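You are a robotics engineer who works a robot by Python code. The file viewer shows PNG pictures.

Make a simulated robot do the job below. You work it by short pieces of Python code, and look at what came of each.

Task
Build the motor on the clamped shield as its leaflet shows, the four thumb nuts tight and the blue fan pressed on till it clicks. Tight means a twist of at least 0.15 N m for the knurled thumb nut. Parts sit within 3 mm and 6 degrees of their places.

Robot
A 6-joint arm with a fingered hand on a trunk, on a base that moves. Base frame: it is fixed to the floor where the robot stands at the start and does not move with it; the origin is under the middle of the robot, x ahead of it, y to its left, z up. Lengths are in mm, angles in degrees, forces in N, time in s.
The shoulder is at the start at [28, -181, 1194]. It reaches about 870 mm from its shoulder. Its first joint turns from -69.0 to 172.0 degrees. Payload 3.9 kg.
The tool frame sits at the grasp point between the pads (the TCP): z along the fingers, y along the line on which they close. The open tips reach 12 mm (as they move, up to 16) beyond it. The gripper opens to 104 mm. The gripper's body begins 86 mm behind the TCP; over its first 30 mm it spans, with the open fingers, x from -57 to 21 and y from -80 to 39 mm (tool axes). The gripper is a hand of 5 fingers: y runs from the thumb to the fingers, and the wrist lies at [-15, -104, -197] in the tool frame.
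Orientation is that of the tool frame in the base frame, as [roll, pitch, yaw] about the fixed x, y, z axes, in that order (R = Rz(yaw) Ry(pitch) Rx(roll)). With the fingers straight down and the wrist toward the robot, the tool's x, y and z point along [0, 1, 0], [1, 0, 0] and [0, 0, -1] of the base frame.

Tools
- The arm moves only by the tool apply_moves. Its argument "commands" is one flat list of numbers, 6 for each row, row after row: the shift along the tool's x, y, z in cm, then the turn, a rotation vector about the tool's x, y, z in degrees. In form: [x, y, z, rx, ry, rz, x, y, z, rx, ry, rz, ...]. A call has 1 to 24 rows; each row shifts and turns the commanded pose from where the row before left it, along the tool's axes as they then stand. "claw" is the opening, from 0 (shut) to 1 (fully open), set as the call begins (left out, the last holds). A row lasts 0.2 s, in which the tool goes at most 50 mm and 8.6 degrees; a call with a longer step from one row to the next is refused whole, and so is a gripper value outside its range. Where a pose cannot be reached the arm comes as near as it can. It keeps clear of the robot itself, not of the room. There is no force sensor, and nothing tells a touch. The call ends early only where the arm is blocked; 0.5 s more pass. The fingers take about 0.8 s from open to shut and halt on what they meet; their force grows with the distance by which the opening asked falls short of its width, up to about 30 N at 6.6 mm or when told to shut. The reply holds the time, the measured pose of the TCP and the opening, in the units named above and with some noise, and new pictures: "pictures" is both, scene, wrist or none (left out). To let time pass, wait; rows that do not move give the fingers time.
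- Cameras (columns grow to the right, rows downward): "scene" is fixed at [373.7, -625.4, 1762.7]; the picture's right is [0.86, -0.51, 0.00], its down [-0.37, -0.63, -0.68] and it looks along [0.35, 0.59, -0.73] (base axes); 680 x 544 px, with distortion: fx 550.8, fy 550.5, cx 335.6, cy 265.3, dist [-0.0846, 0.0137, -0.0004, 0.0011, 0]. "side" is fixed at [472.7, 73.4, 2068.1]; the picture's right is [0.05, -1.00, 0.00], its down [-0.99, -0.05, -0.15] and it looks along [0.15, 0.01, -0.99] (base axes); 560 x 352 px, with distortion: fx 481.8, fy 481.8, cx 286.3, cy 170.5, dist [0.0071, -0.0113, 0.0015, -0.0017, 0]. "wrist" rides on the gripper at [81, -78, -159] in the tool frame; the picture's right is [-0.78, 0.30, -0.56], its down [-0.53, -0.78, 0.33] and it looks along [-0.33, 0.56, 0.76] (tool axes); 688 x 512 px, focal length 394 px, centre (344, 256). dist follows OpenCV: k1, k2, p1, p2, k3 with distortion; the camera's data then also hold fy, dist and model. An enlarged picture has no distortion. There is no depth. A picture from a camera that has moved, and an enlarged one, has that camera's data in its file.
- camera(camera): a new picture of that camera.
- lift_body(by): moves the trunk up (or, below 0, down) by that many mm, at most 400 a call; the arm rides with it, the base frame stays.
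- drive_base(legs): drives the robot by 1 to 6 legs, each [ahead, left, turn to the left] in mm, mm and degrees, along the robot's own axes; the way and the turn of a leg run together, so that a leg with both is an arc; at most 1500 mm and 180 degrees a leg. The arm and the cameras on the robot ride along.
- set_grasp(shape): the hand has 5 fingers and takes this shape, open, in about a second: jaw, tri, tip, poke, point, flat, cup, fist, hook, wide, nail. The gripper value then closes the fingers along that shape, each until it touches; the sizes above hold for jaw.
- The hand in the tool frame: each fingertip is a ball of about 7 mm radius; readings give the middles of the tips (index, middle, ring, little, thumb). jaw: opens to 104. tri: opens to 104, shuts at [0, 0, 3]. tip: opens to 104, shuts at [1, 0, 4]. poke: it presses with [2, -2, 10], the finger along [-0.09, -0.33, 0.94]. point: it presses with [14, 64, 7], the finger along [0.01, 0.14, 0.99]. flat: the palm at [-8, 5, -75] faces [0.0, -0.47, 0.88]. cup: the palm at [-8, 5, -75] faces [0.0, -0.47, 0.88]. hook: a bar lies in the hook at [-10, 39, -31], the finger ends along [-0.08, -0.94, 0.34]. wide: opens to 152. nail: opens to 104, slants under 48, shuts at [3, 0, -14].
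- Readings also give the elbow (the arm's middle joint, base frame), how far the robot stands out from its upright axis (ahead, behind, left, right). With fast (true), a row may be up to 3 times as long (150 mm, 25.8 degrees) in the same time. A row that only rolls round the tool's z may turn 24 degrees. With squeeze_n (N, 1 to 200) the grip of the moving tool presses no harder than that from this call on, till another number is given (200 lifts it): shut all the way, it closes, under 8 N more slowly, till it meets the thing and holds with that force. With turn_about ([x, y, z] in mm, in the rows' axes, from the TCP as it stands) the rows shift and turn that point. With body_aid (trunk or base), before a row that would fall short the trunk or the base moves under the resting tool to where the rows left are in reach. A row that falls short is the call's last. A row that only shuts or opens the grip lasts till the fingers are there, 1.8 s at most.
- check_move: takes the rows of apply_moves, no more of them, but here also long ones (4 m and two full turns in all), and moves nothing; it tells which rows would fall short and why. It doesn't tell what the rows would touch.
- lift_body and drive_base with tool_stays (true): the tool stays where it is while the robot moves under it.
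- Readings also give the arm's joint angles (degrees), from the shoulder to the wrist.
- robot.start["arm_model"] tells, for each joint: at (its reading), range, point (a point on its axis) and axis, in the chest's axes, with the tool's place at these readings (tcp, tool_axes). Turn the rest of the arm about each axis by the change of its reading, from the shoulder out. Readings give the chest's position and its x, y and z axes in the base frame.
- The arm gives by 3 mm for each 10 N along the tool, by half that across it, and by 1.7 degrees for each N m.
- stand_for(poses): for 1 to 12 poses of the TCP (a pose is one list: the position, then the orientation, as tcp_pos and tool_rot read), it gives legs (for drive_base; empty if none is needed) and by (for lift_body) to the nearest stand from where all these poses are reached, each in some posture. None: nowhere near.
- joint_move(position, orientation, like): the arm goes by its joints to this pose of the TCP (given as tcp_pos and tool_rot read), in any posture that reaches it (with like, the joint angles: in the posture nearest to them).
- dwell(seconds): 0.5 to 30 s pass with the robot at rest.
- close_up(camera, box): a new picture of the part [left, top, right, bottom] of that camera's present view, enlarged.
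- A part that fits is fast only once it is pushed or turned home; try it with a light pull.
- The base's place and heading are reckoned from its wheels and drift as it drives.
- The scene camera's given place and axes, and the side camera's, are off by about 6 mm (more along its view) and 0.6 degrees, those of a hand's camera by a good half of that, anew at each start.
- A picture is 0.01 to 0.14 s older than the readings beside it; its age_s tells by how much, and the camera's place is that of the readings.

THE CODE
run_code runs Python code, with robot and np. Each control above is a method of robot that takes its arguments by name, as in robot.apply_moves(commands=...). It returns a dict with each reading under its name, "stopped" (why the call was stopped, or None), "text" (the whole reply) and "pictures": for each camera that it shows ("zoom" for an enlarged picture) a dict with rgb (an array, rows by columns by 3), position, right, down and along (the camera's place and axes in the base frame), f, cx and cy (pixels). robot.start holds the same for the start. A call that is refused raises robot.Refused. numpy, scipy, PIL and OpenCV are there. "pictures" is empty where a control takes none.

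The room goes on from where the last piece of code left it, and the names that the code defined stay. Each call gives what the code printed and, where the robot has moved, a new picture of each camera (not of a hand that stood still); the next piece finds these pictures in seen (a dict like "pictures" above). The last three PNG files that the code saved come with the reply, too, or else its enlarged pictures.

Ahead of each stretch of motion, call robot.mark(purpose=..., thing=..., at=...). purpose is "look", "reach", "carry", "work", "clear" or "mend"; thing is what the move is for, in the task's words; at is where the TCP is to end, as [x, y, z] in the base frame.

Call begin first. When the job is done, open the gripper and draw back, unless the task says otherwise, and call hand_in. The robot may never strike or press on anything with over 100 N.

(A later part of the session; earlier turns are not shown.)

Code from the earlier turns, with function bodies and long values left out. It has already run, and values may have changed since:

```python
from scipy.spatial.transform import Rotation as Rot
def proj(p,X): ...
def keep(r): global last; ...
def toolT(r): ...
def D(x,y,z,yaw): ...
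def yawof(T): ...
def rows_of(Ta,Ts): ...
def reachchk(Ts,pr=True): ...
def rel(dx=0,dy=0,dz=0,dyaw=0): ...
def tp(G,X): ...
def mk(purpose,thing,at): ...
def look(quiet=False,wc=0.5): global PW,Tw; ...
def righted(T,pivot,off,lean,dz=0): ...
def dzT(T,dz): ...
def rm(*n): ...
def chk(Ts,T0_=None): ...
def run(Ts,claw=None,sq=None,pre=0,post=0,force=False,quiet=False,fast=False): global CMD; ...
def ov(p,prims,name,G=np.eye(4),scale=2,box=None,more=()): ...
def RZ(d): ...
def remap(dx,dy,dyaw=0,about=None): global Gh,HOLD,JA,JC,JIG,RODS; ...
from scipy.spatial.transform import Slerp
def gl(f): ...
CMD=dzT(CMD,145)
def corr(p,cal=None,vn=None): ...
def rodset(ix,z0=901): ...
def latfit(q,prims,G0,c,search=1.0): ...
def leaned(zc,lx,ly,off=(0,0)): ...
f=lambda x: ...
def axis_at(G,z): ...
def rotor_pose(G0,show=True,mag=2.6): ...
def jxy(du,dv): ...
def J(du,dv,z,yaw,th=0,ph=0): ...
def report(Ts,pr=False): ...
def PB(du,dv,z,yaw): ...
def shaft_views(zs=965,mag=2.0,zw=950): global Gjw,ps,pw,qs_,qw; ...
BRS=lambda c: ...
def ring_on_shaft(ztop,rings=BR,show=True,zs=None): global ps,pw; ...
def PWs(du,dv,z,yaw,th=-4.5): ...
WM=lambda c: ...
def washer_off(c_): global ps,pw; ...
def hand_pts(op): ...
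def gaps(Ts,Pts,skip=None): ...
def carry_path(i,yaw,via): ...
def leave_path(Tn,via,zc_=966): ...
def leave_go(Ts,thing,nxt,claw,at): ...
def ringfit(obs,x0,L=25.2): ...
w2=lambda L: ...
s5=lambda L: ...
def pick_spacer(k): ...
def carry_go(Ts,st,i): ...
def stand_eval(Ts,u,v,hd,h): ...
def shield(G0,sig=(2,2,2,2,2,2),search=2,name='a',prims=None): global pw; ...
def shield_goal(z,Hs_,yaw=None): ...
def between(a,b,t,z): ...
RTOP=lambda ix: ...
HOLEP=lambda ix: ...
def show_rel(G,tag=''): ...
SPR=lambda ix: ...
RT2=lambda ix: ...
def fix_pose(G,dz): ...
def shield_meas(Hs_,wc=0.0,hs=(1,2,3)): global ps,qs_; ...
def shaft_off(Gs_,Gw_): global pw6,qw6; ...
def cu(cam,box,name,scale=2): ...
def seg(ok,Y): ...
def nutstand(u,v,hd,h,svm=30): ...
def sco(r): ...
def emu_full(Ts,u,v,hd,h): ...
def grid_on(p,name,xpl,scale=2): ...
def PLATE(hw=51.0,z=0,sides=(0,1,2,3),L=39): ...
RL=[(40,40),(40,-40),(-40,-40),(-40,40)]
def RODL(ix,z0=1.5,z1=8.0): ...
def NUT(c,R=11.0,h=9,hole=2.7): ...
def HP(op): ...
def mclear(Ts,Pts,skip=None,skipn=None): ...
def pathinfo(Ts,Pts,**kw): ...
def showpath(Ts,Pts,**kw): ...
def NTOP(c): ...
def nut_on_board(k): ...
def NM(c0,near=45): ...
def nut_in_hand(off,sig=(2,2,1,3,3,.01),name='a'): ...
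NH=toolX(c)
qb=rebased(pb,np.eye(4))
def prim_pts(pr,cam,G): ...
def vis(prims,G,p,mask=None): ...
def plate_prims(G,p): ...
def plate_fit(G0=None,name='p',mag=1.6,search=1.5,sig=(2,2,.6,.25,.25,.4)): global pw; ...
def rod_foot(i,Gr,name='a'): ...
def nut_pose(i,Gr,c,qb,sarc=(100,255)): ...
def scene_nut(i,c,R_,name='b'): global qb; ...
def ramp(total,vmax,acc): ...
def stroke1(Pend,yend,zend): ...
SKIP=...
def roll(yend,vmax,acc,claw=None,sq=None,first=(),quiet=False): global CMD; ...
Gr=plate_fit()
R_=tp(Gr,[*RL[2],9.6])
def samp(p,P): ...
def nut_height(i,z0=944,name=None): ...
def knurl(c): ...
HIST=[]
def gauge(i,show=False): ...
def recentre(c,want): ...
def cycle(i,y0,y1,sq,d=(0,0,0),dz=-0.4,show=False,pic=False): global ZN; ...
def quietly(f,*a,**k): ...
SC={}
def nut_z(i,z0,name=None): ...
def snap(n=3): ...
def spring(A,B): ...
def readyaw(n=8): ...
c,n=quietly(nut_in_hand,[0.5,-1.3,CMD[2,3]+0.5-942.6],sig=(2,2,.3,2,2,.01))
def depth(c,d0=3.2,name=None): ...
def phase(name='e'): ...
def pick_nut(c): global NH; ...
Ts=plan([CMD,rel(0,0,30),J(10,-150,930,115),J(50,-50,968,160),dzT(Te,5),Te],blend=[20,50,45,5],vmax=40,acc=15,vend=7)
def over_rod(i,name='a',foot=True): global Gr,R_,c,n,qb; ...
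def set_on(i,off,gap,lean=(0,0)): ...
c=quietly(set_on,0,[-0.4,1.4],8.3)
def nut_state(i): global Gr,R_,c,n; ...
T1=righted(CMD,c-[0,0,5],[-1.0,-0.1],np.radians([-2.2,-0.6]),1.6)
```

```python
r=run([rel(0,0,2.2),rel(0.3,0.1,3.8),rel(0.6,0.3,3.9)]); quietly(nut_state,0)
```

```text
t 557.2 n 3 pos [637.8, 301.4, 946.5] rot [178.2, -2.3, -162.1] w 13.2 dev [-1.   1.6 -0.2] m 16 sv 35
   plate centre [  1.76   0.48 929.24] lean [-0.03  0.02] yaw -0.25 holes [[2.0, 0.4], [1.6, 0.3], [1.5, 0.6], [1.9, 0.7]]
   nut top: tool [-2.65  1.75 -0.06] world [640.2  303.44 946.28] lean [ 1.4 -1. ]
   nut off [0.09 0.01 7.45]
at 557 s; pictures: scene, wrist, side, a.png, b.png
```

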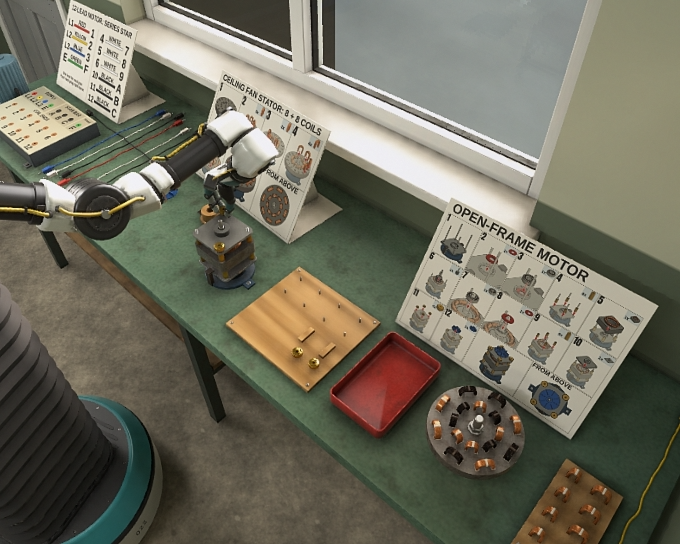

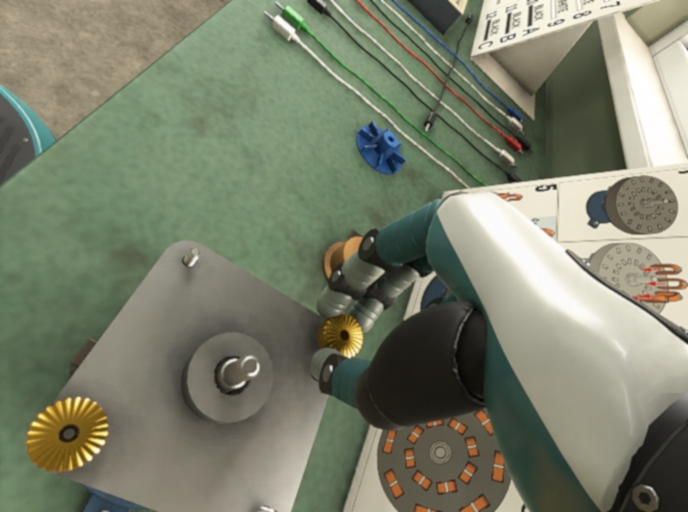

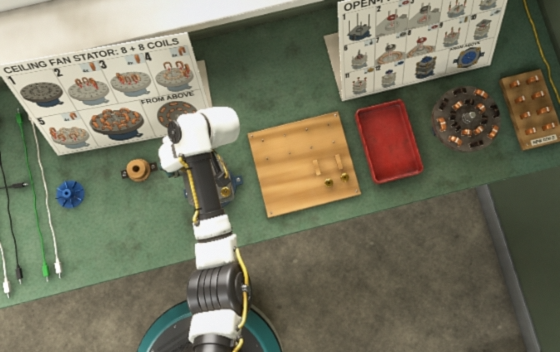

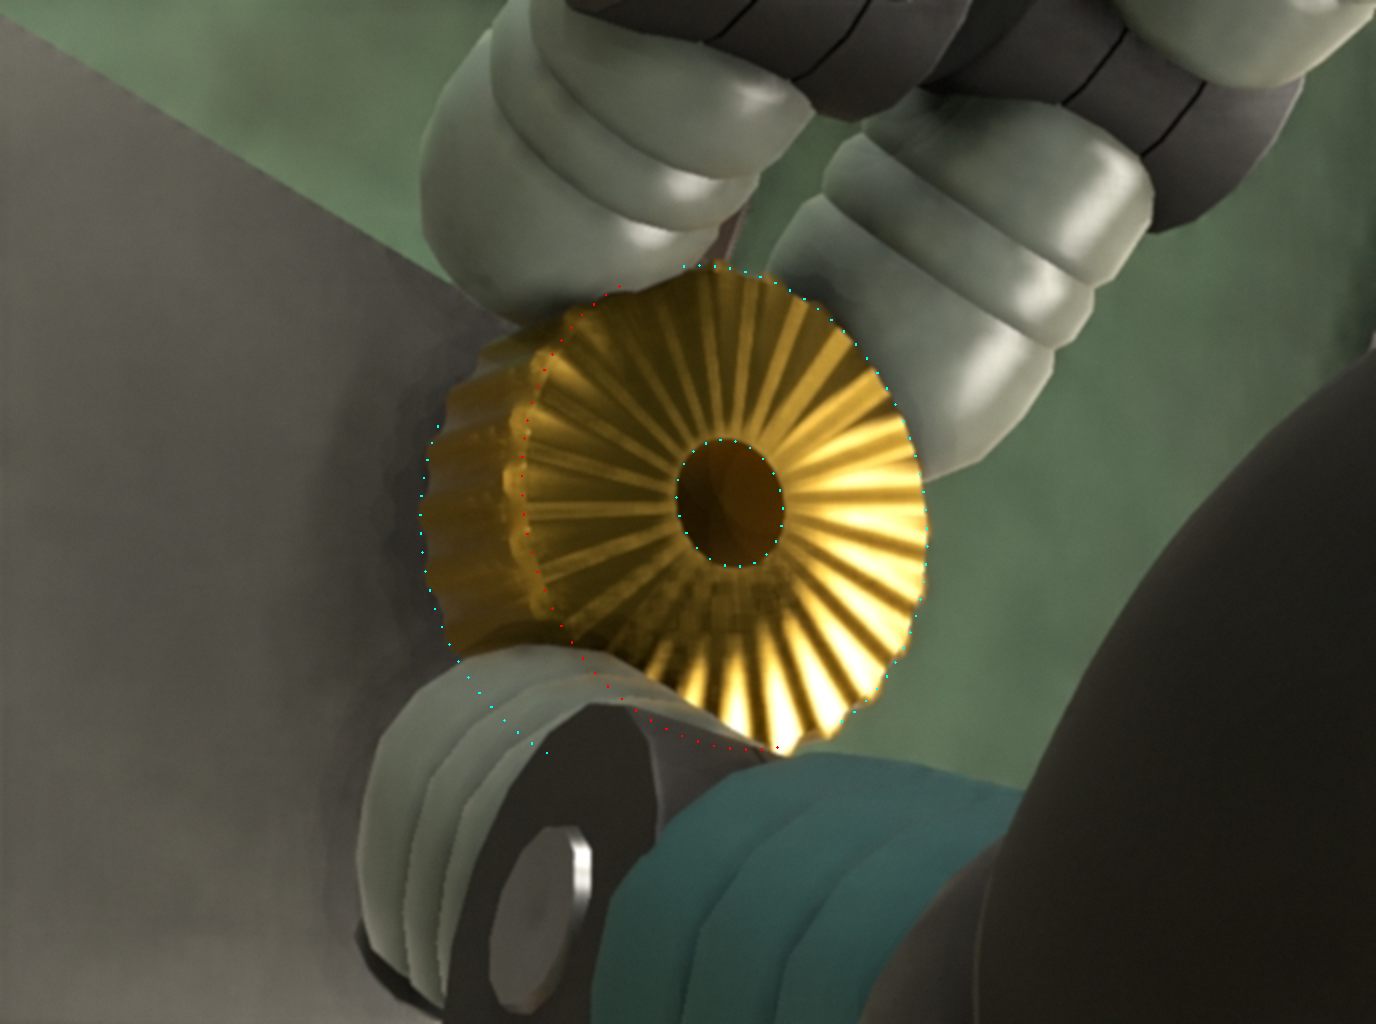

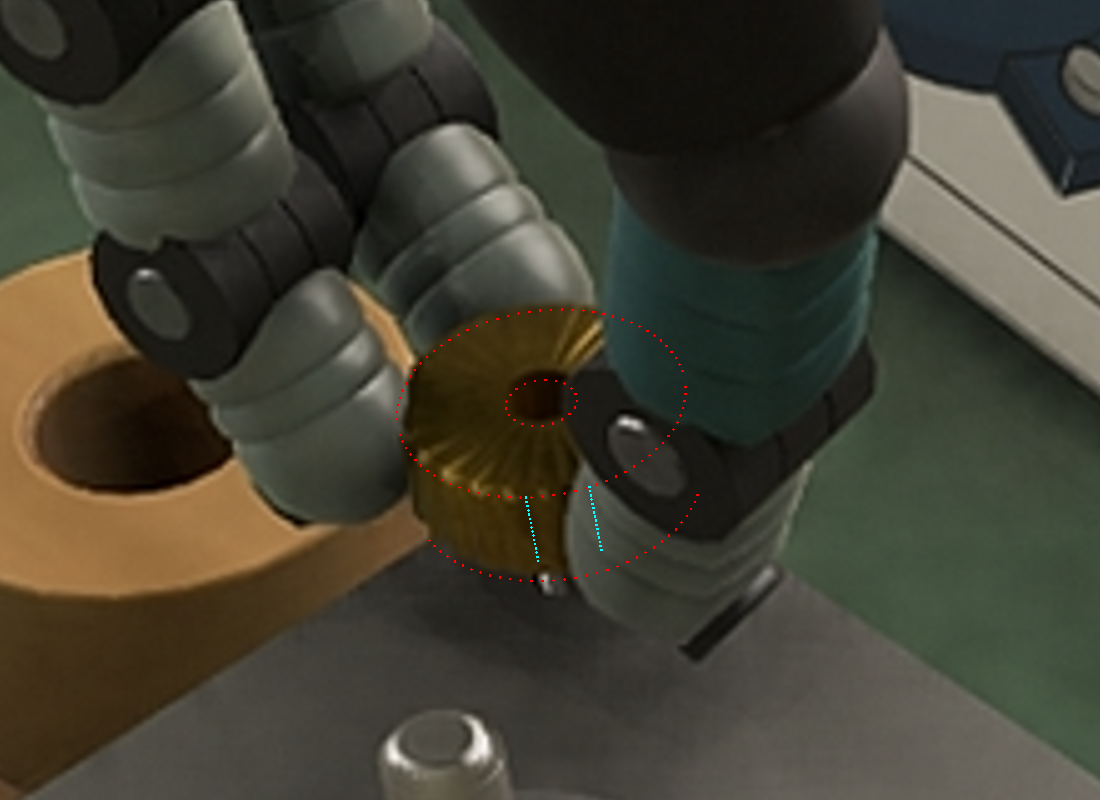

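```python
r=run([rel(0,0.1,-1.2),rel(0,0.15,-2.4),rel(0,0.2,-3.4)]); quietly(nut_state,0)
```

```text
t 558.3 n 3 pos [639.4, 300.6, 943.8] rot [178.2, -2.2, -162.1] w 13.1 dev [0.6 0.6 0.5] m 16 sv 34
   plate centre [  2.6   -0.04 929.79] lean [-0.02  0.08] yaw -0.24 holes [[2.8, -0.2], [2.5, -0.3], [2.4, 0.1], [2.7, 0.2]]
   nut top: tool [-2.98  2.14 -0.04] world [641.11 303.99 944.21] lean [0.2 1.3]
   nut off [0.16 1.06 4.88]
at 558 s; pictures: scene, wrist, side, a.png, b.png
```

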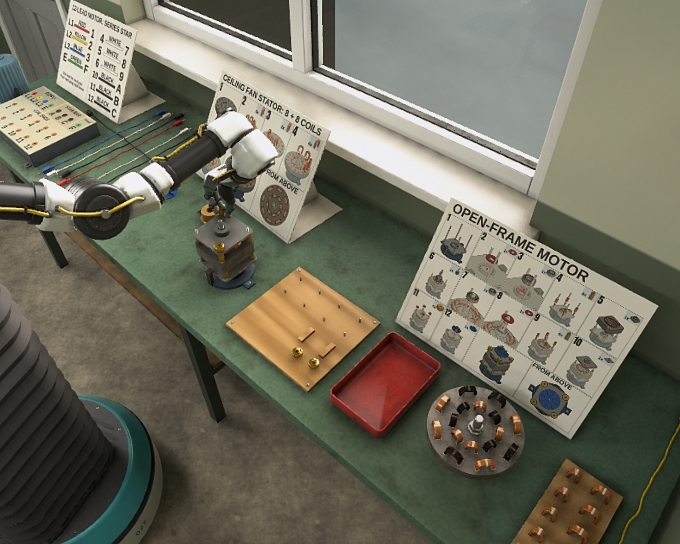

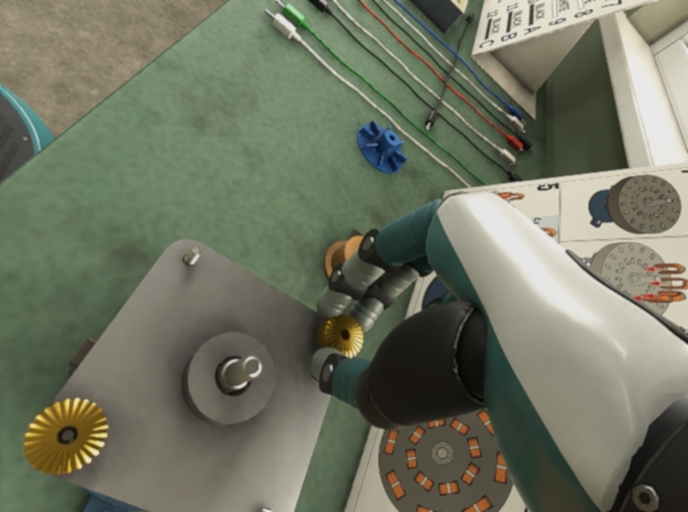

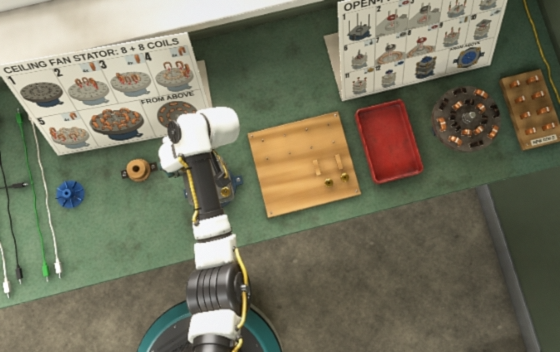

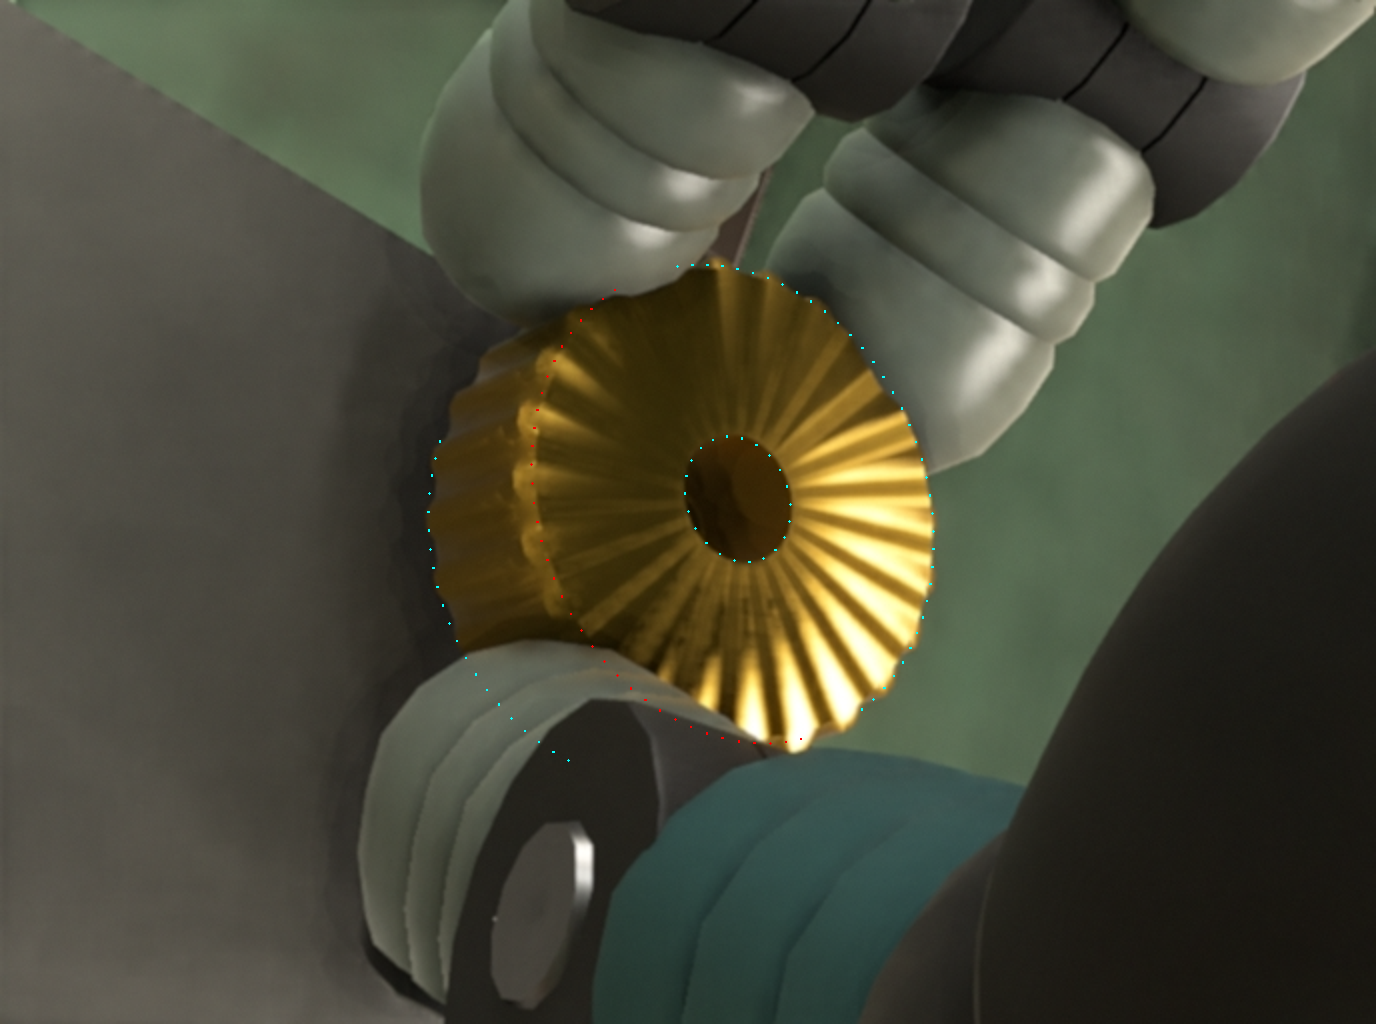

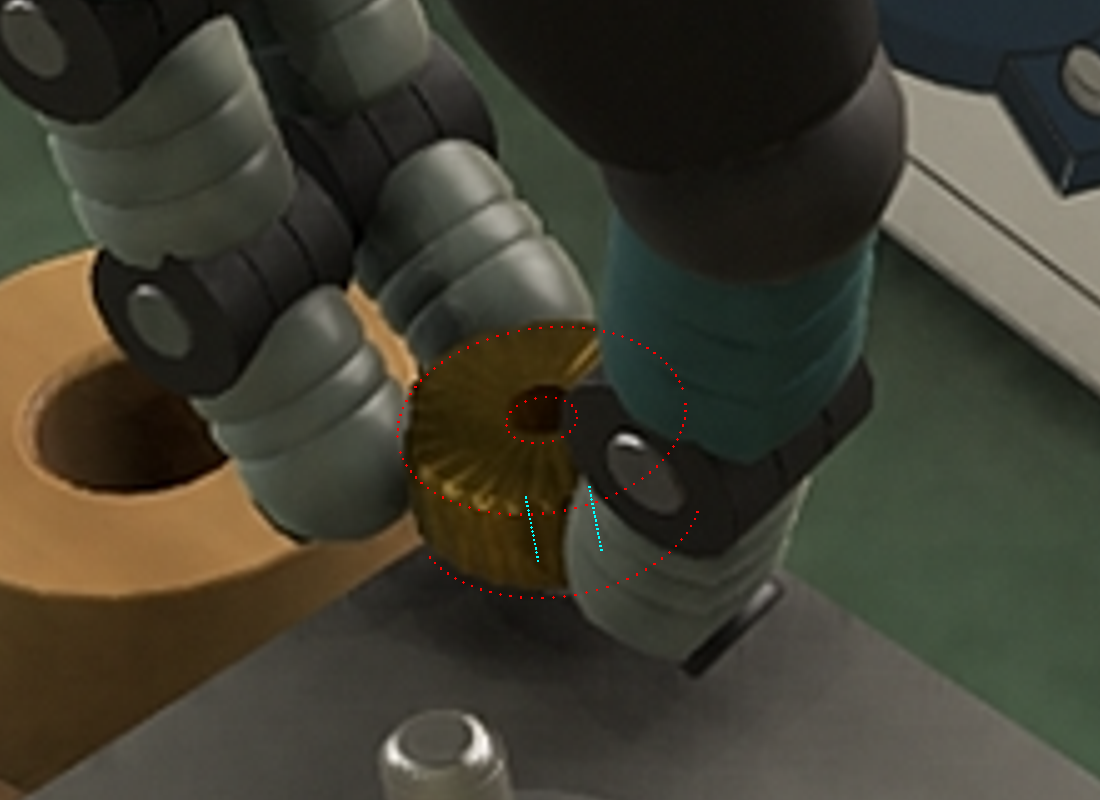

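```python
NC=np.array([-2.3,1.4,0.0]); P0=tp(CMD,NC); print(P0)
Ts=stroke1(P0[:2]+[-0.4,1.8],-4,P0[2]-1.2); Ts=[dzT(Ts[0],-0.7)]+[dzT(T,-1.0*(1-k/len(Ts))) for k,T in enumerate(Ts[1:])]; Ts=Ts if len(Ts)<=24 else Ts; showpath(Ts,HP(14),skip=0)
mk('work','thumb nut',Ts[-1][:3,3])
r=run(Ts,sq=10); ZN=945.3; quietly(nut_state,0)
```

```text
[640.54 302.07 943.21]
Traceback (most recent call last):
  File "code315", line 2, in <module>
    Ts=stroke1(P0[:2]+[-0.4,1.8],-4,P0[2]-1.2); Ts=[dzT(Ts[0],-0.7)]+[dzT(T,-1.0*(1-k/len(Ts))) for k,T in enumerate(Ts[1:])]; Ts=Ts if len(Ts)<=24 else Ts; showpath(Ts,HP(14),skip=0)
  File "code284", line 11, in stroke1
    T=np.eye(4); T[:3,:3]=RZ(y0+(yend-y0)*t)[:3,:3]@sl(t).as_matrix(); T[:3,3]=P0+(np.r_[Pend[:2],zend]-P0)*t-T[:3,:3]@NC; out.append(T)
                                                    ~~^^^
ValueError: Interpolation times must be within the range [0, 1], both inclusive.
at 558 s; pictures: none, as the robot has not moved
```

```python
def ramp(total,vmax,acc,v0=0):
    for m in range(1,200):
        i=np.arange(m); v=np.minimum(np.minimum(v0+acc*(i+0.7),acc*(m-i-0.3)),vmax)
        if v.sum()>=abs(total): break
    o=np.cumsum(v)/v.sum(); o[-1]=1; return o
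def first_stroke(yend,shift,press,sq=10):
    global CMD
    A=np.eye(4); A[:3,3]=NC; Ai=np.linalg.inv(A); y0=yawof(CMD); P0=tp(CMD,NC); R0=RZ(-y0)[:3,:3]@CMD[:3,:3]; sl=Slerp([0,1],Rot.from_matrix([R0,D(0,0,0,0)[:3,:3]])); Ts=[]
    for dy,t,pz in ((1,0,.6),(5,.1,1),(12,.3,1),(20,.55,1),(28,.8,1),(36,1,1)):
        T=np.eye(4); T[:3,:3]=RZ(y0-dy)[:3,:3]@sl(t).as_matrix(); T[:3,3]=P0+np.r_[np.array(shift)*t,-press*pz]-T[:3,:3]@NC; Ts.append(T)
    rows=list(rows_of(CMD@A,[T@A for T in Ts])); T=Ts[-1]; tot=yend-yawof(T)
    for a in np.diff(np.r_[0,ramp(tot,17,6,7)])*tot: rows.append([0,0,0,0,0,-a]); T=T@A@RZ(-a)@Ai; Ts.append(T)
    m,sv=reachchk(Ts,False); ck=chk(Ts)['text'].split('\n')[0]
    if sv<15 or ck!='every row is in reach': raise RuntimeError(ck)
    r=keep(robot.apply_moves(commands=[round(float(x),5) for x in np.ravel(rows)],turn_about=NC.tolist(),squeeze_n=sq)); CMD=Ts[-1]
    ex=[l for l in r['text'].split('\n') if l.split(':')[0] not in SKIP]
    if r['stopped'] or ex: print('!!!',r['text']); raise RuntimeError('move ended short')
    M=toolT(r); print('t',r['time'],'n',len(rows),'yaw',round(yawof(M),1),'w',r['gripper_width'],'dev',(M[:3,3]-CMD[:3,3]).round(1),'tips',[r['fingertips'][i] for i in (0,1,4)]); return r
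mk('work','thumb nut',P0)
r=first_stroke(-4,[-0.3,0.9],1.2); ZN=945.3; quietly(nut_state,0)
```

```text
t 562.3 n 18 yaw -4.2 w 15.5 dev [-0.2  2.6  1.8] tips [[9.5, 12.3, 3.7], [-10.1, 14.4, 3.4], [0.0, -15.3, 3.1]]
   plate centre [  2.67   0.25 929.65] lean [-0.03  0.04] yaw -0.17 holes [[2.8, 0.2], [2.6, 0.1], [2.5, 0.3], [2.8, 0.4]]
   nut top: tool [-2.88  1.39 -0.19] world [638.76 305.6  943.6 ] lean [-0.8  0.4]
   nut off [-2.19  2.35  4.37]
at 562 s; pictures: scene, wrist, side, a.png, b.png
```

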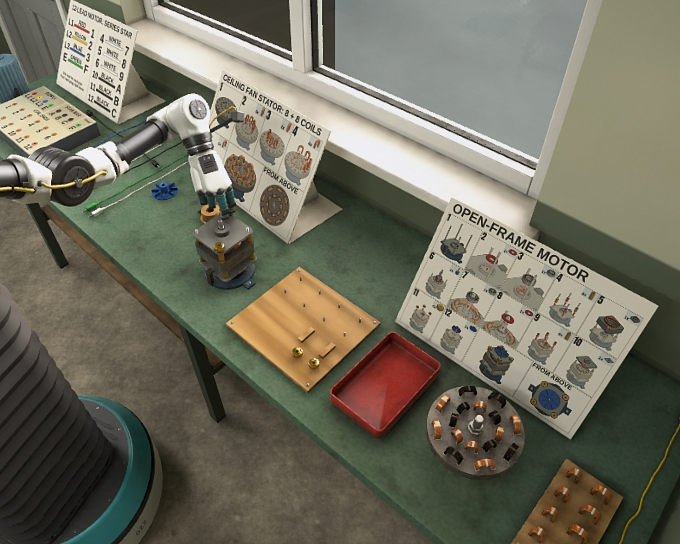

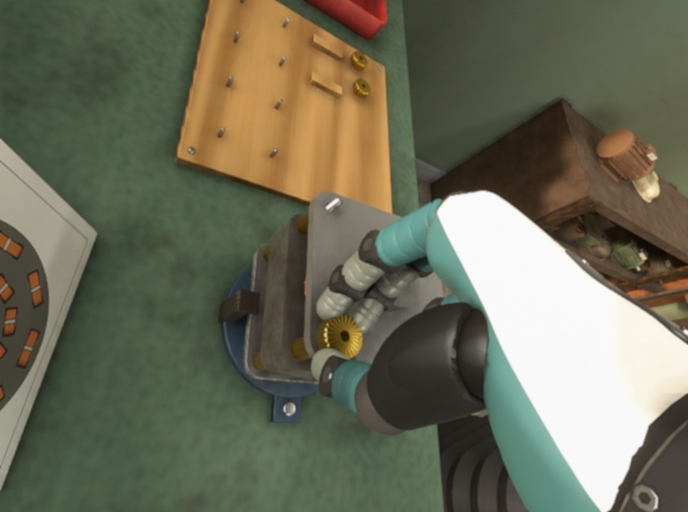

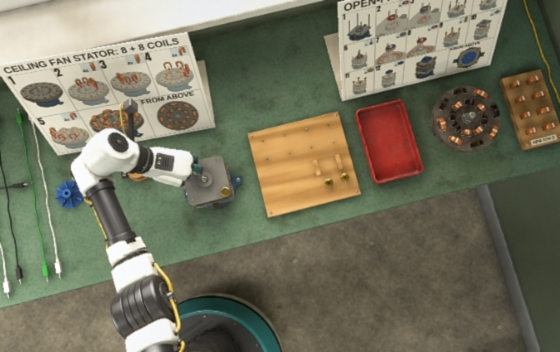

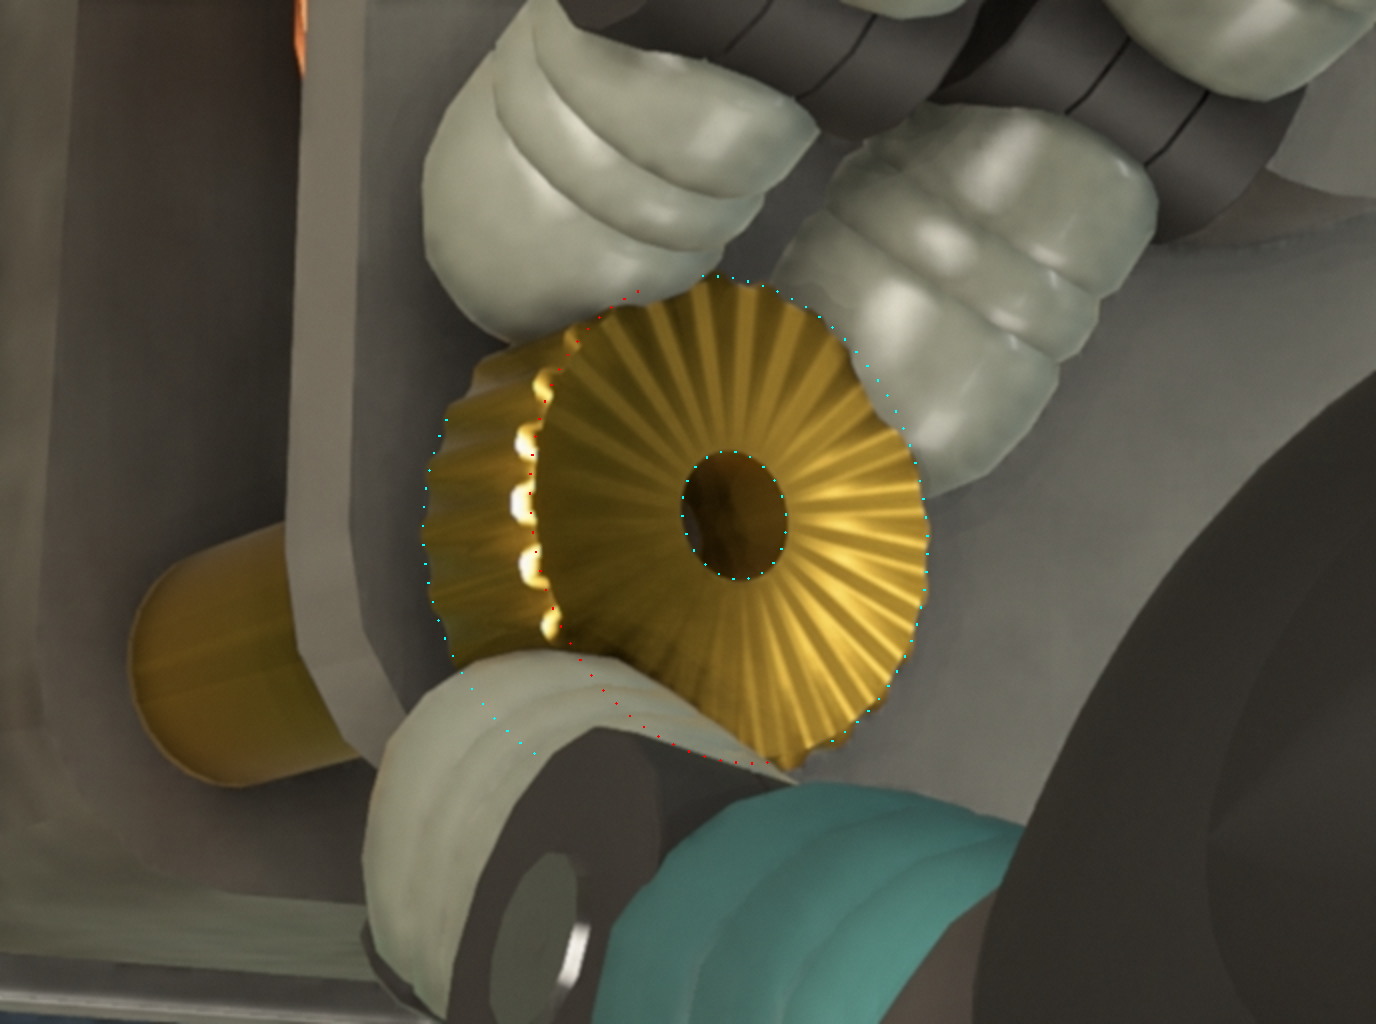

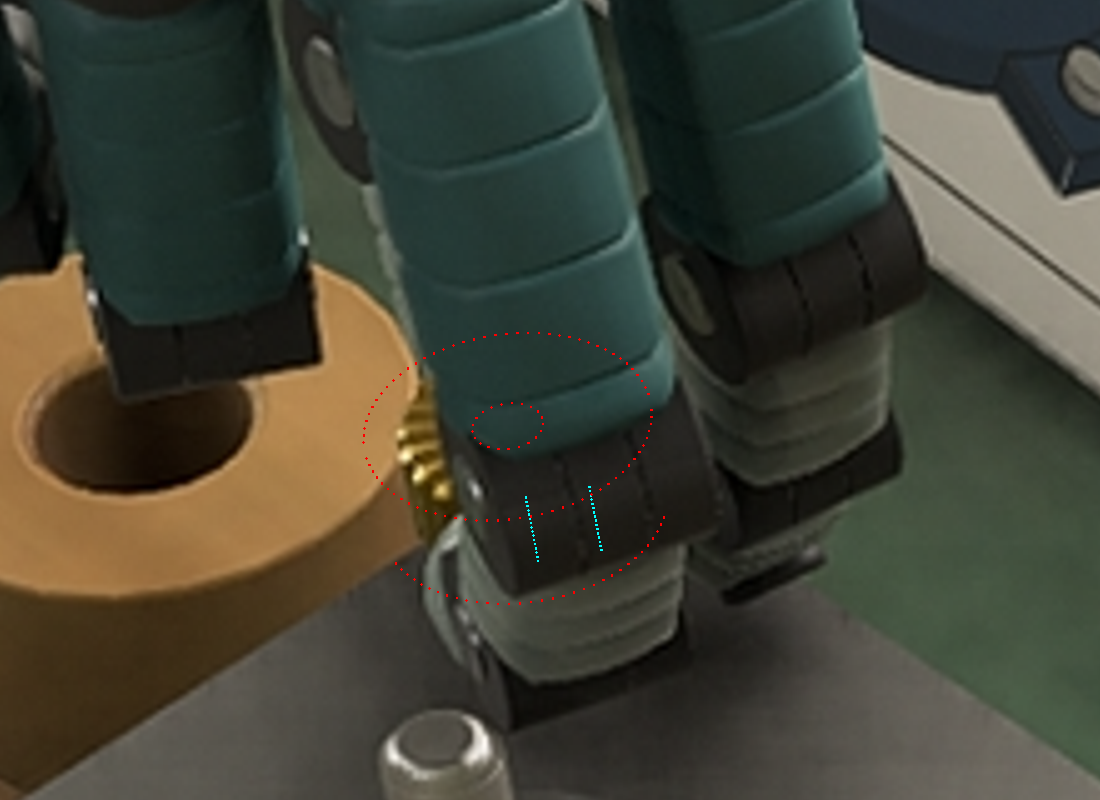

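```python
Pold=tp(CMD,NC); NC=np.array([-0.3,-0.7,0.0]); d=Pold-tp(CMD,NC)+[0,0,1.2]; print(d)
def gauge(i,show=False):
    global ZN,c
    look(True,wc=0); h=nut_z(i,ZN-0.3); c,n=nut_in_hand([NC[0],NC[1],CMD[2,3]+0.5-ZN],sig=(2,2,.3,2,2,.01)); 
    k=knurl(c); HIST.append((i,round(yawof(CMD)),h,[float(x) for x in k])); print('   GAUGE',HIST[-1])
    if show: q=SC[i][-1]; uv=proj(corr(q),[*RODS[i],942]); ov(q,NUT(np.r_[RODS[i]+[-.4,.1],h[2]],R=10.6,h=8.8),'b',scale=5,box=(uv[0]-110,uv[1]-90,uv[0]+110,uv[1]+70))
    else: rm('a')
    return c
r=roll(200,22,9,claw=0.25,first=[d*0.4,d*0.6]); c=quietly(gauge,0,True)
```

```text
[-2.14 -1.96  1.2 ]
t 565.7 n 14 yaw 199.9 dyaw -0.1 w 27.8 dev [-1.  -0.3  0.9] tips [[9.9, 19.9, 3.9], [-8.7, 20.4, 3.1], [1.1, -20.6, 2.9]]
   nut top: tool [-0.74 -1.06 -1.33] world [639.97 303.02 945.51] lean [1.4 1.4]
   GAUGE (0, 200, [945.37, 945.73, 945.41], [3.3, 5.9, 5.6])
at 566 s; pictures: scene, wrist, side, a.png, b.png
```

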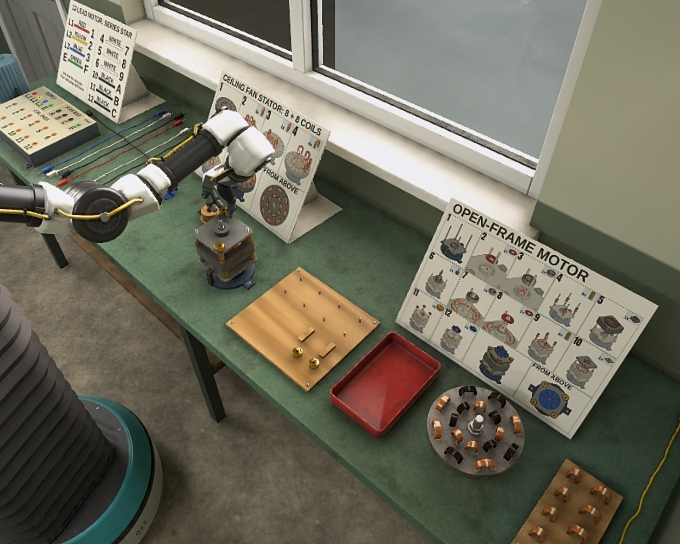

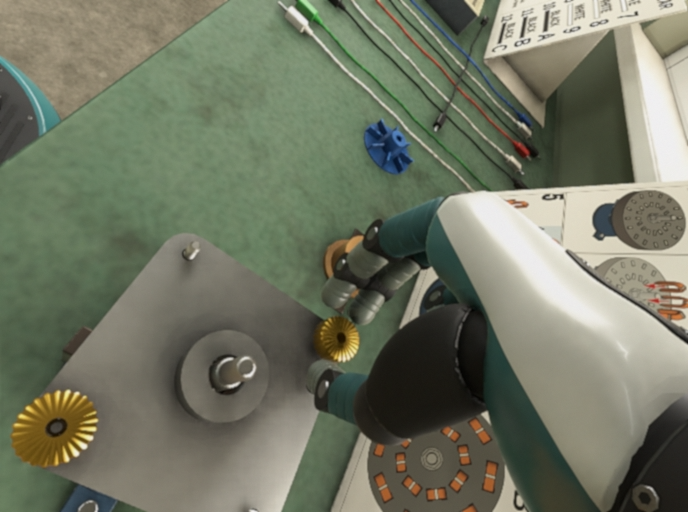

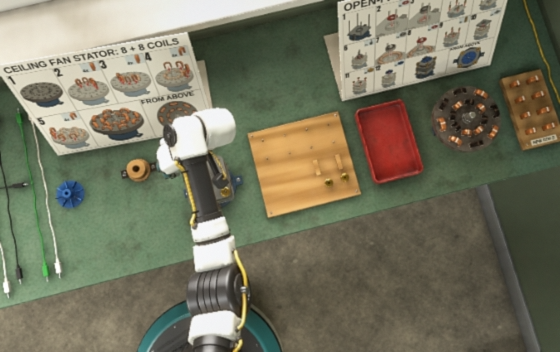

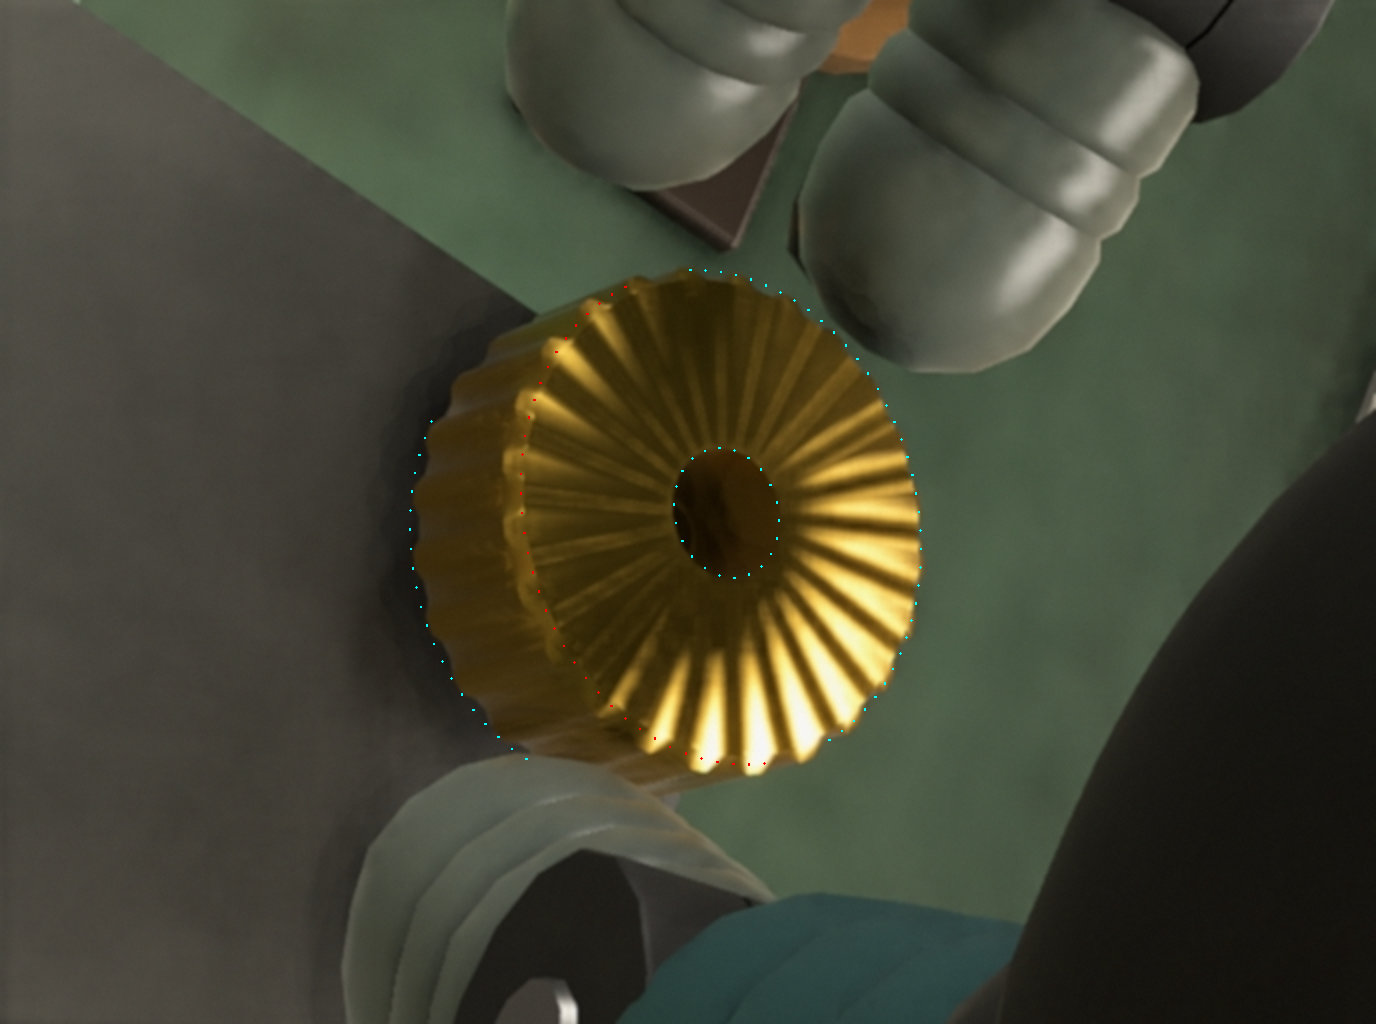

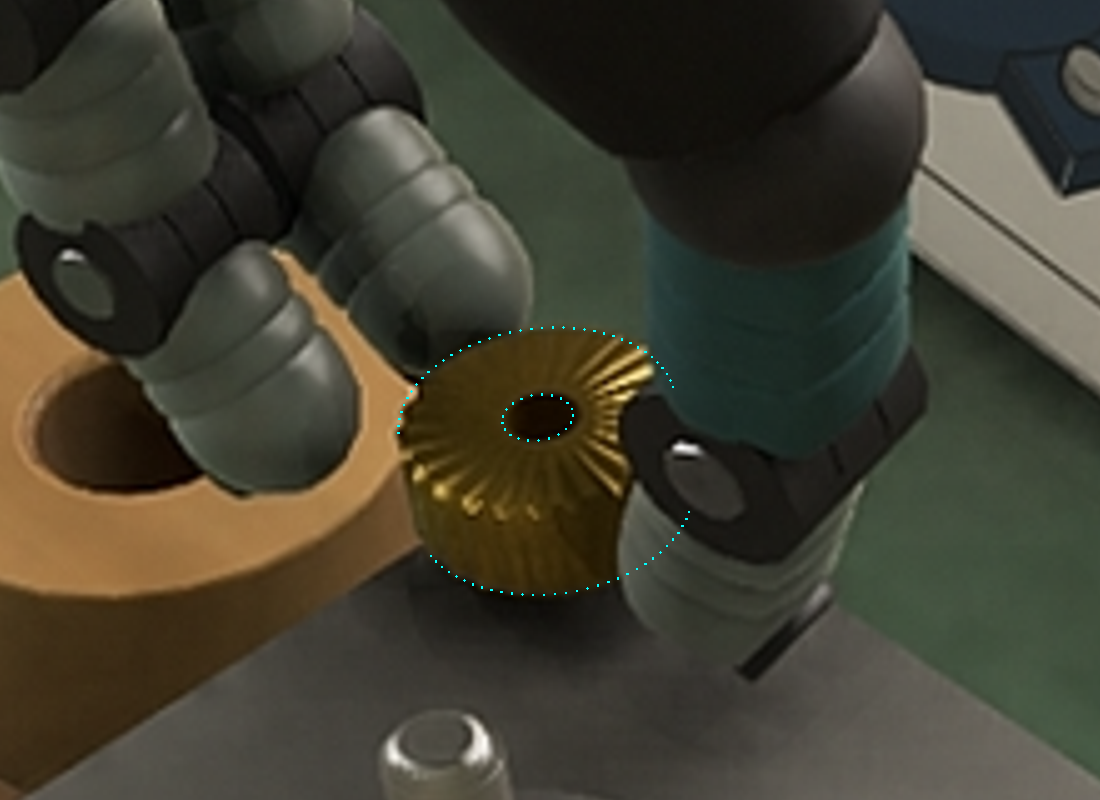

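```python
def cycle(i,y0,y1,sq,d=(0,0,0),dz=-0.3,show=False):
    global ZN
    r=roll(y1,19,8,claw=0,sq=sq,first=[d])
    r=roll(y0,23,10,claw=0.25,first=[(0,0,dz)]); ZN-=0.8*(y0-y1)/360; return gauge(i,show)
def run_down(i,y0,y1,n,d=(0,0,0)):
    for k in range(n):
        h0=np.mean(HIST[-1][2]); quietly(cycle,i,y0,y1,10,d if k==0 else (0,0,0),dz=-min(0.3,max(CMD[2,3]-941.9,0)),show=(k==n-1))
        if h0-np.mean(HIST[-1][2])<0.15: print('not sinking'); break
run_down(0,200,-4,6,recentre(c,NC)*0.5)
```

```text
t 569.3 n 14 yaw -4.3 dyaw -0.3 w 16.6 dev [-0.6  1.6  1.6] tips [[8.2, 13.4, 4.3], [-9.2, 13.5, 3.0], [-0.9, -16.1, 3.4]]
t 573.5 n 12 yaw 199.8 dyaw -0.2 w 27.5 dev [0.1 1.5 1.9] tips [[9.4, 20.3, 4.3], [-9.2, 19.4, 2.7], [-0.1, -20.8, 3.1]]
   nut top: tool [ 0.85 -2.09 -1.23] world [639.41 303.08 946.3 ] lean [1.6 1.1]
   GAUGE (0, 200, [944.93, 945.34, 945.05], [5.7, 6.6, 6.5])
t 577.5 n 14 yaw -4.4 dyaw -0.4 w 16.0 dev [-0.7  1.6  0.6] tips [[8.5, 13.1, 3.3], [-10.2, 11.9, 2.7], [-1.1, -17.4, 2.2]]
t 581.1 n 12 yaw 200.2 dyaw 0.2 w 27.8 dev [0.2 0.8 0.8] tips [[9.0, 20.3, 3.6], [-8.6, 19.7, 2.7], [-0.1, -20.5, 4.0]]
   nut top: tool [ 0.47 -1.19 -1.02] world [639.67 302.89 944.87] lean [1.3 1. ]
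   GAUGE (0, 200, [944.51, 944.92, 944.56], [2.1, 3.1, 2.9])
t 584.8 n 14 yaw -4.4 dyaw -0.4 w 14.7 dev [-0.5  1.4  0.7] tips [[9.1, 12.2, 4.0], [-8.8, 12.0, 3.6], [-0.8, -16.2, 2.4]]
t 588.6 n 12 yaw 200.0 dyaw -0.0 w 26.3 dev [0.8 0.6 1.3] tips [[8.8, 19.7, 3.8], [-8.1, 20.1, 3.6], [0.3, -21.4, 1.9]]
   nut top: tool [ 0.03 -1.23 -0.94] world [639.74 303.37 944.49] lean [1.5 0.9]
   GAUGE (0, 200, [944.04, 944.43, 944.09], [0.7, 1.7, 1.7])
t 592.6 n 14 yaw -4.1 dyaw -0.1 w 11.6 dev [-0.7  1.2  1.7] tips [[8.8, 11.2, 4.0], [-8.9, 13.1, 4.0], [-1.0, -17.0, 2.7]]
t 596.4 n 12 yaw 199.7 dyaw -0.3 w 24.9 dev [0.3 0.6 1.1] tips [[8.3, 20.1, 4.5], [-7.2, 20.3, 4.3], [0.1, -20.5, 2.5]]
   nut top: tool [ 1.32 -1.77 -0.71] world [639.8  302.32 944.32] lean [1.4 1.1]
   GAUGE (0, 200, [943.49, 944.08, 943.61], [11.8, 13.2, 13.0])
t 600.3 n 14 yaw -4.4 dyaw -0.4 w 12.5 dev [0.2 1.5 2.7] tips [[8.6, 13.6, 3.6], [-9.7, 13.3, 4.4], [-0.1, -15.5, 3.3]]
t 603.9 n 12 yaw 199.6 dyaw -0.4 w 25.0 dev [-0.9  1.7  1.8] tips [[8.9, 20.2, 3.2], [-8.0, 19.3, 3.5], [0.2, -21.1, 3.0]]
   nut top: tool [ 0.95 -2.23 -0.41] world [639.25 302.61 943.4 ] lean [1.1 0.8]
   GAUGE (0, 200, [943.2, 943.59, 943.31], [12.6, 12.9, 12.9])
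t 607.9 n 14 yaw -4.6 dyaw -0.6 w 14.1 dev [-0.5  3.2  1.2] tips [[9.1, 14.0, 3.5], [-8.6, 13.3, 2.9], [0.3, -16.2, 2.8]]
t 611.5 n 12 yaw 199.9 dyaw -0.1 w 25.3 dev [0.1 1.7 2. ] tips [[8.6, 19.7, 4.5], [-8.9, 20.1, 3.5], [0.3, -19.9, 3.2]]
   nut top: tool [ 1.07 -2.39  0.07] world [640.22 302.33 943.66] lean [1.3 1.2]
   GAUGE (0, 200, [942.83, 943.19, 942.83], [7.2, 8.2, 7.9])
at 611 s; pictures: scene, wrist, side, a.png, b.png
```

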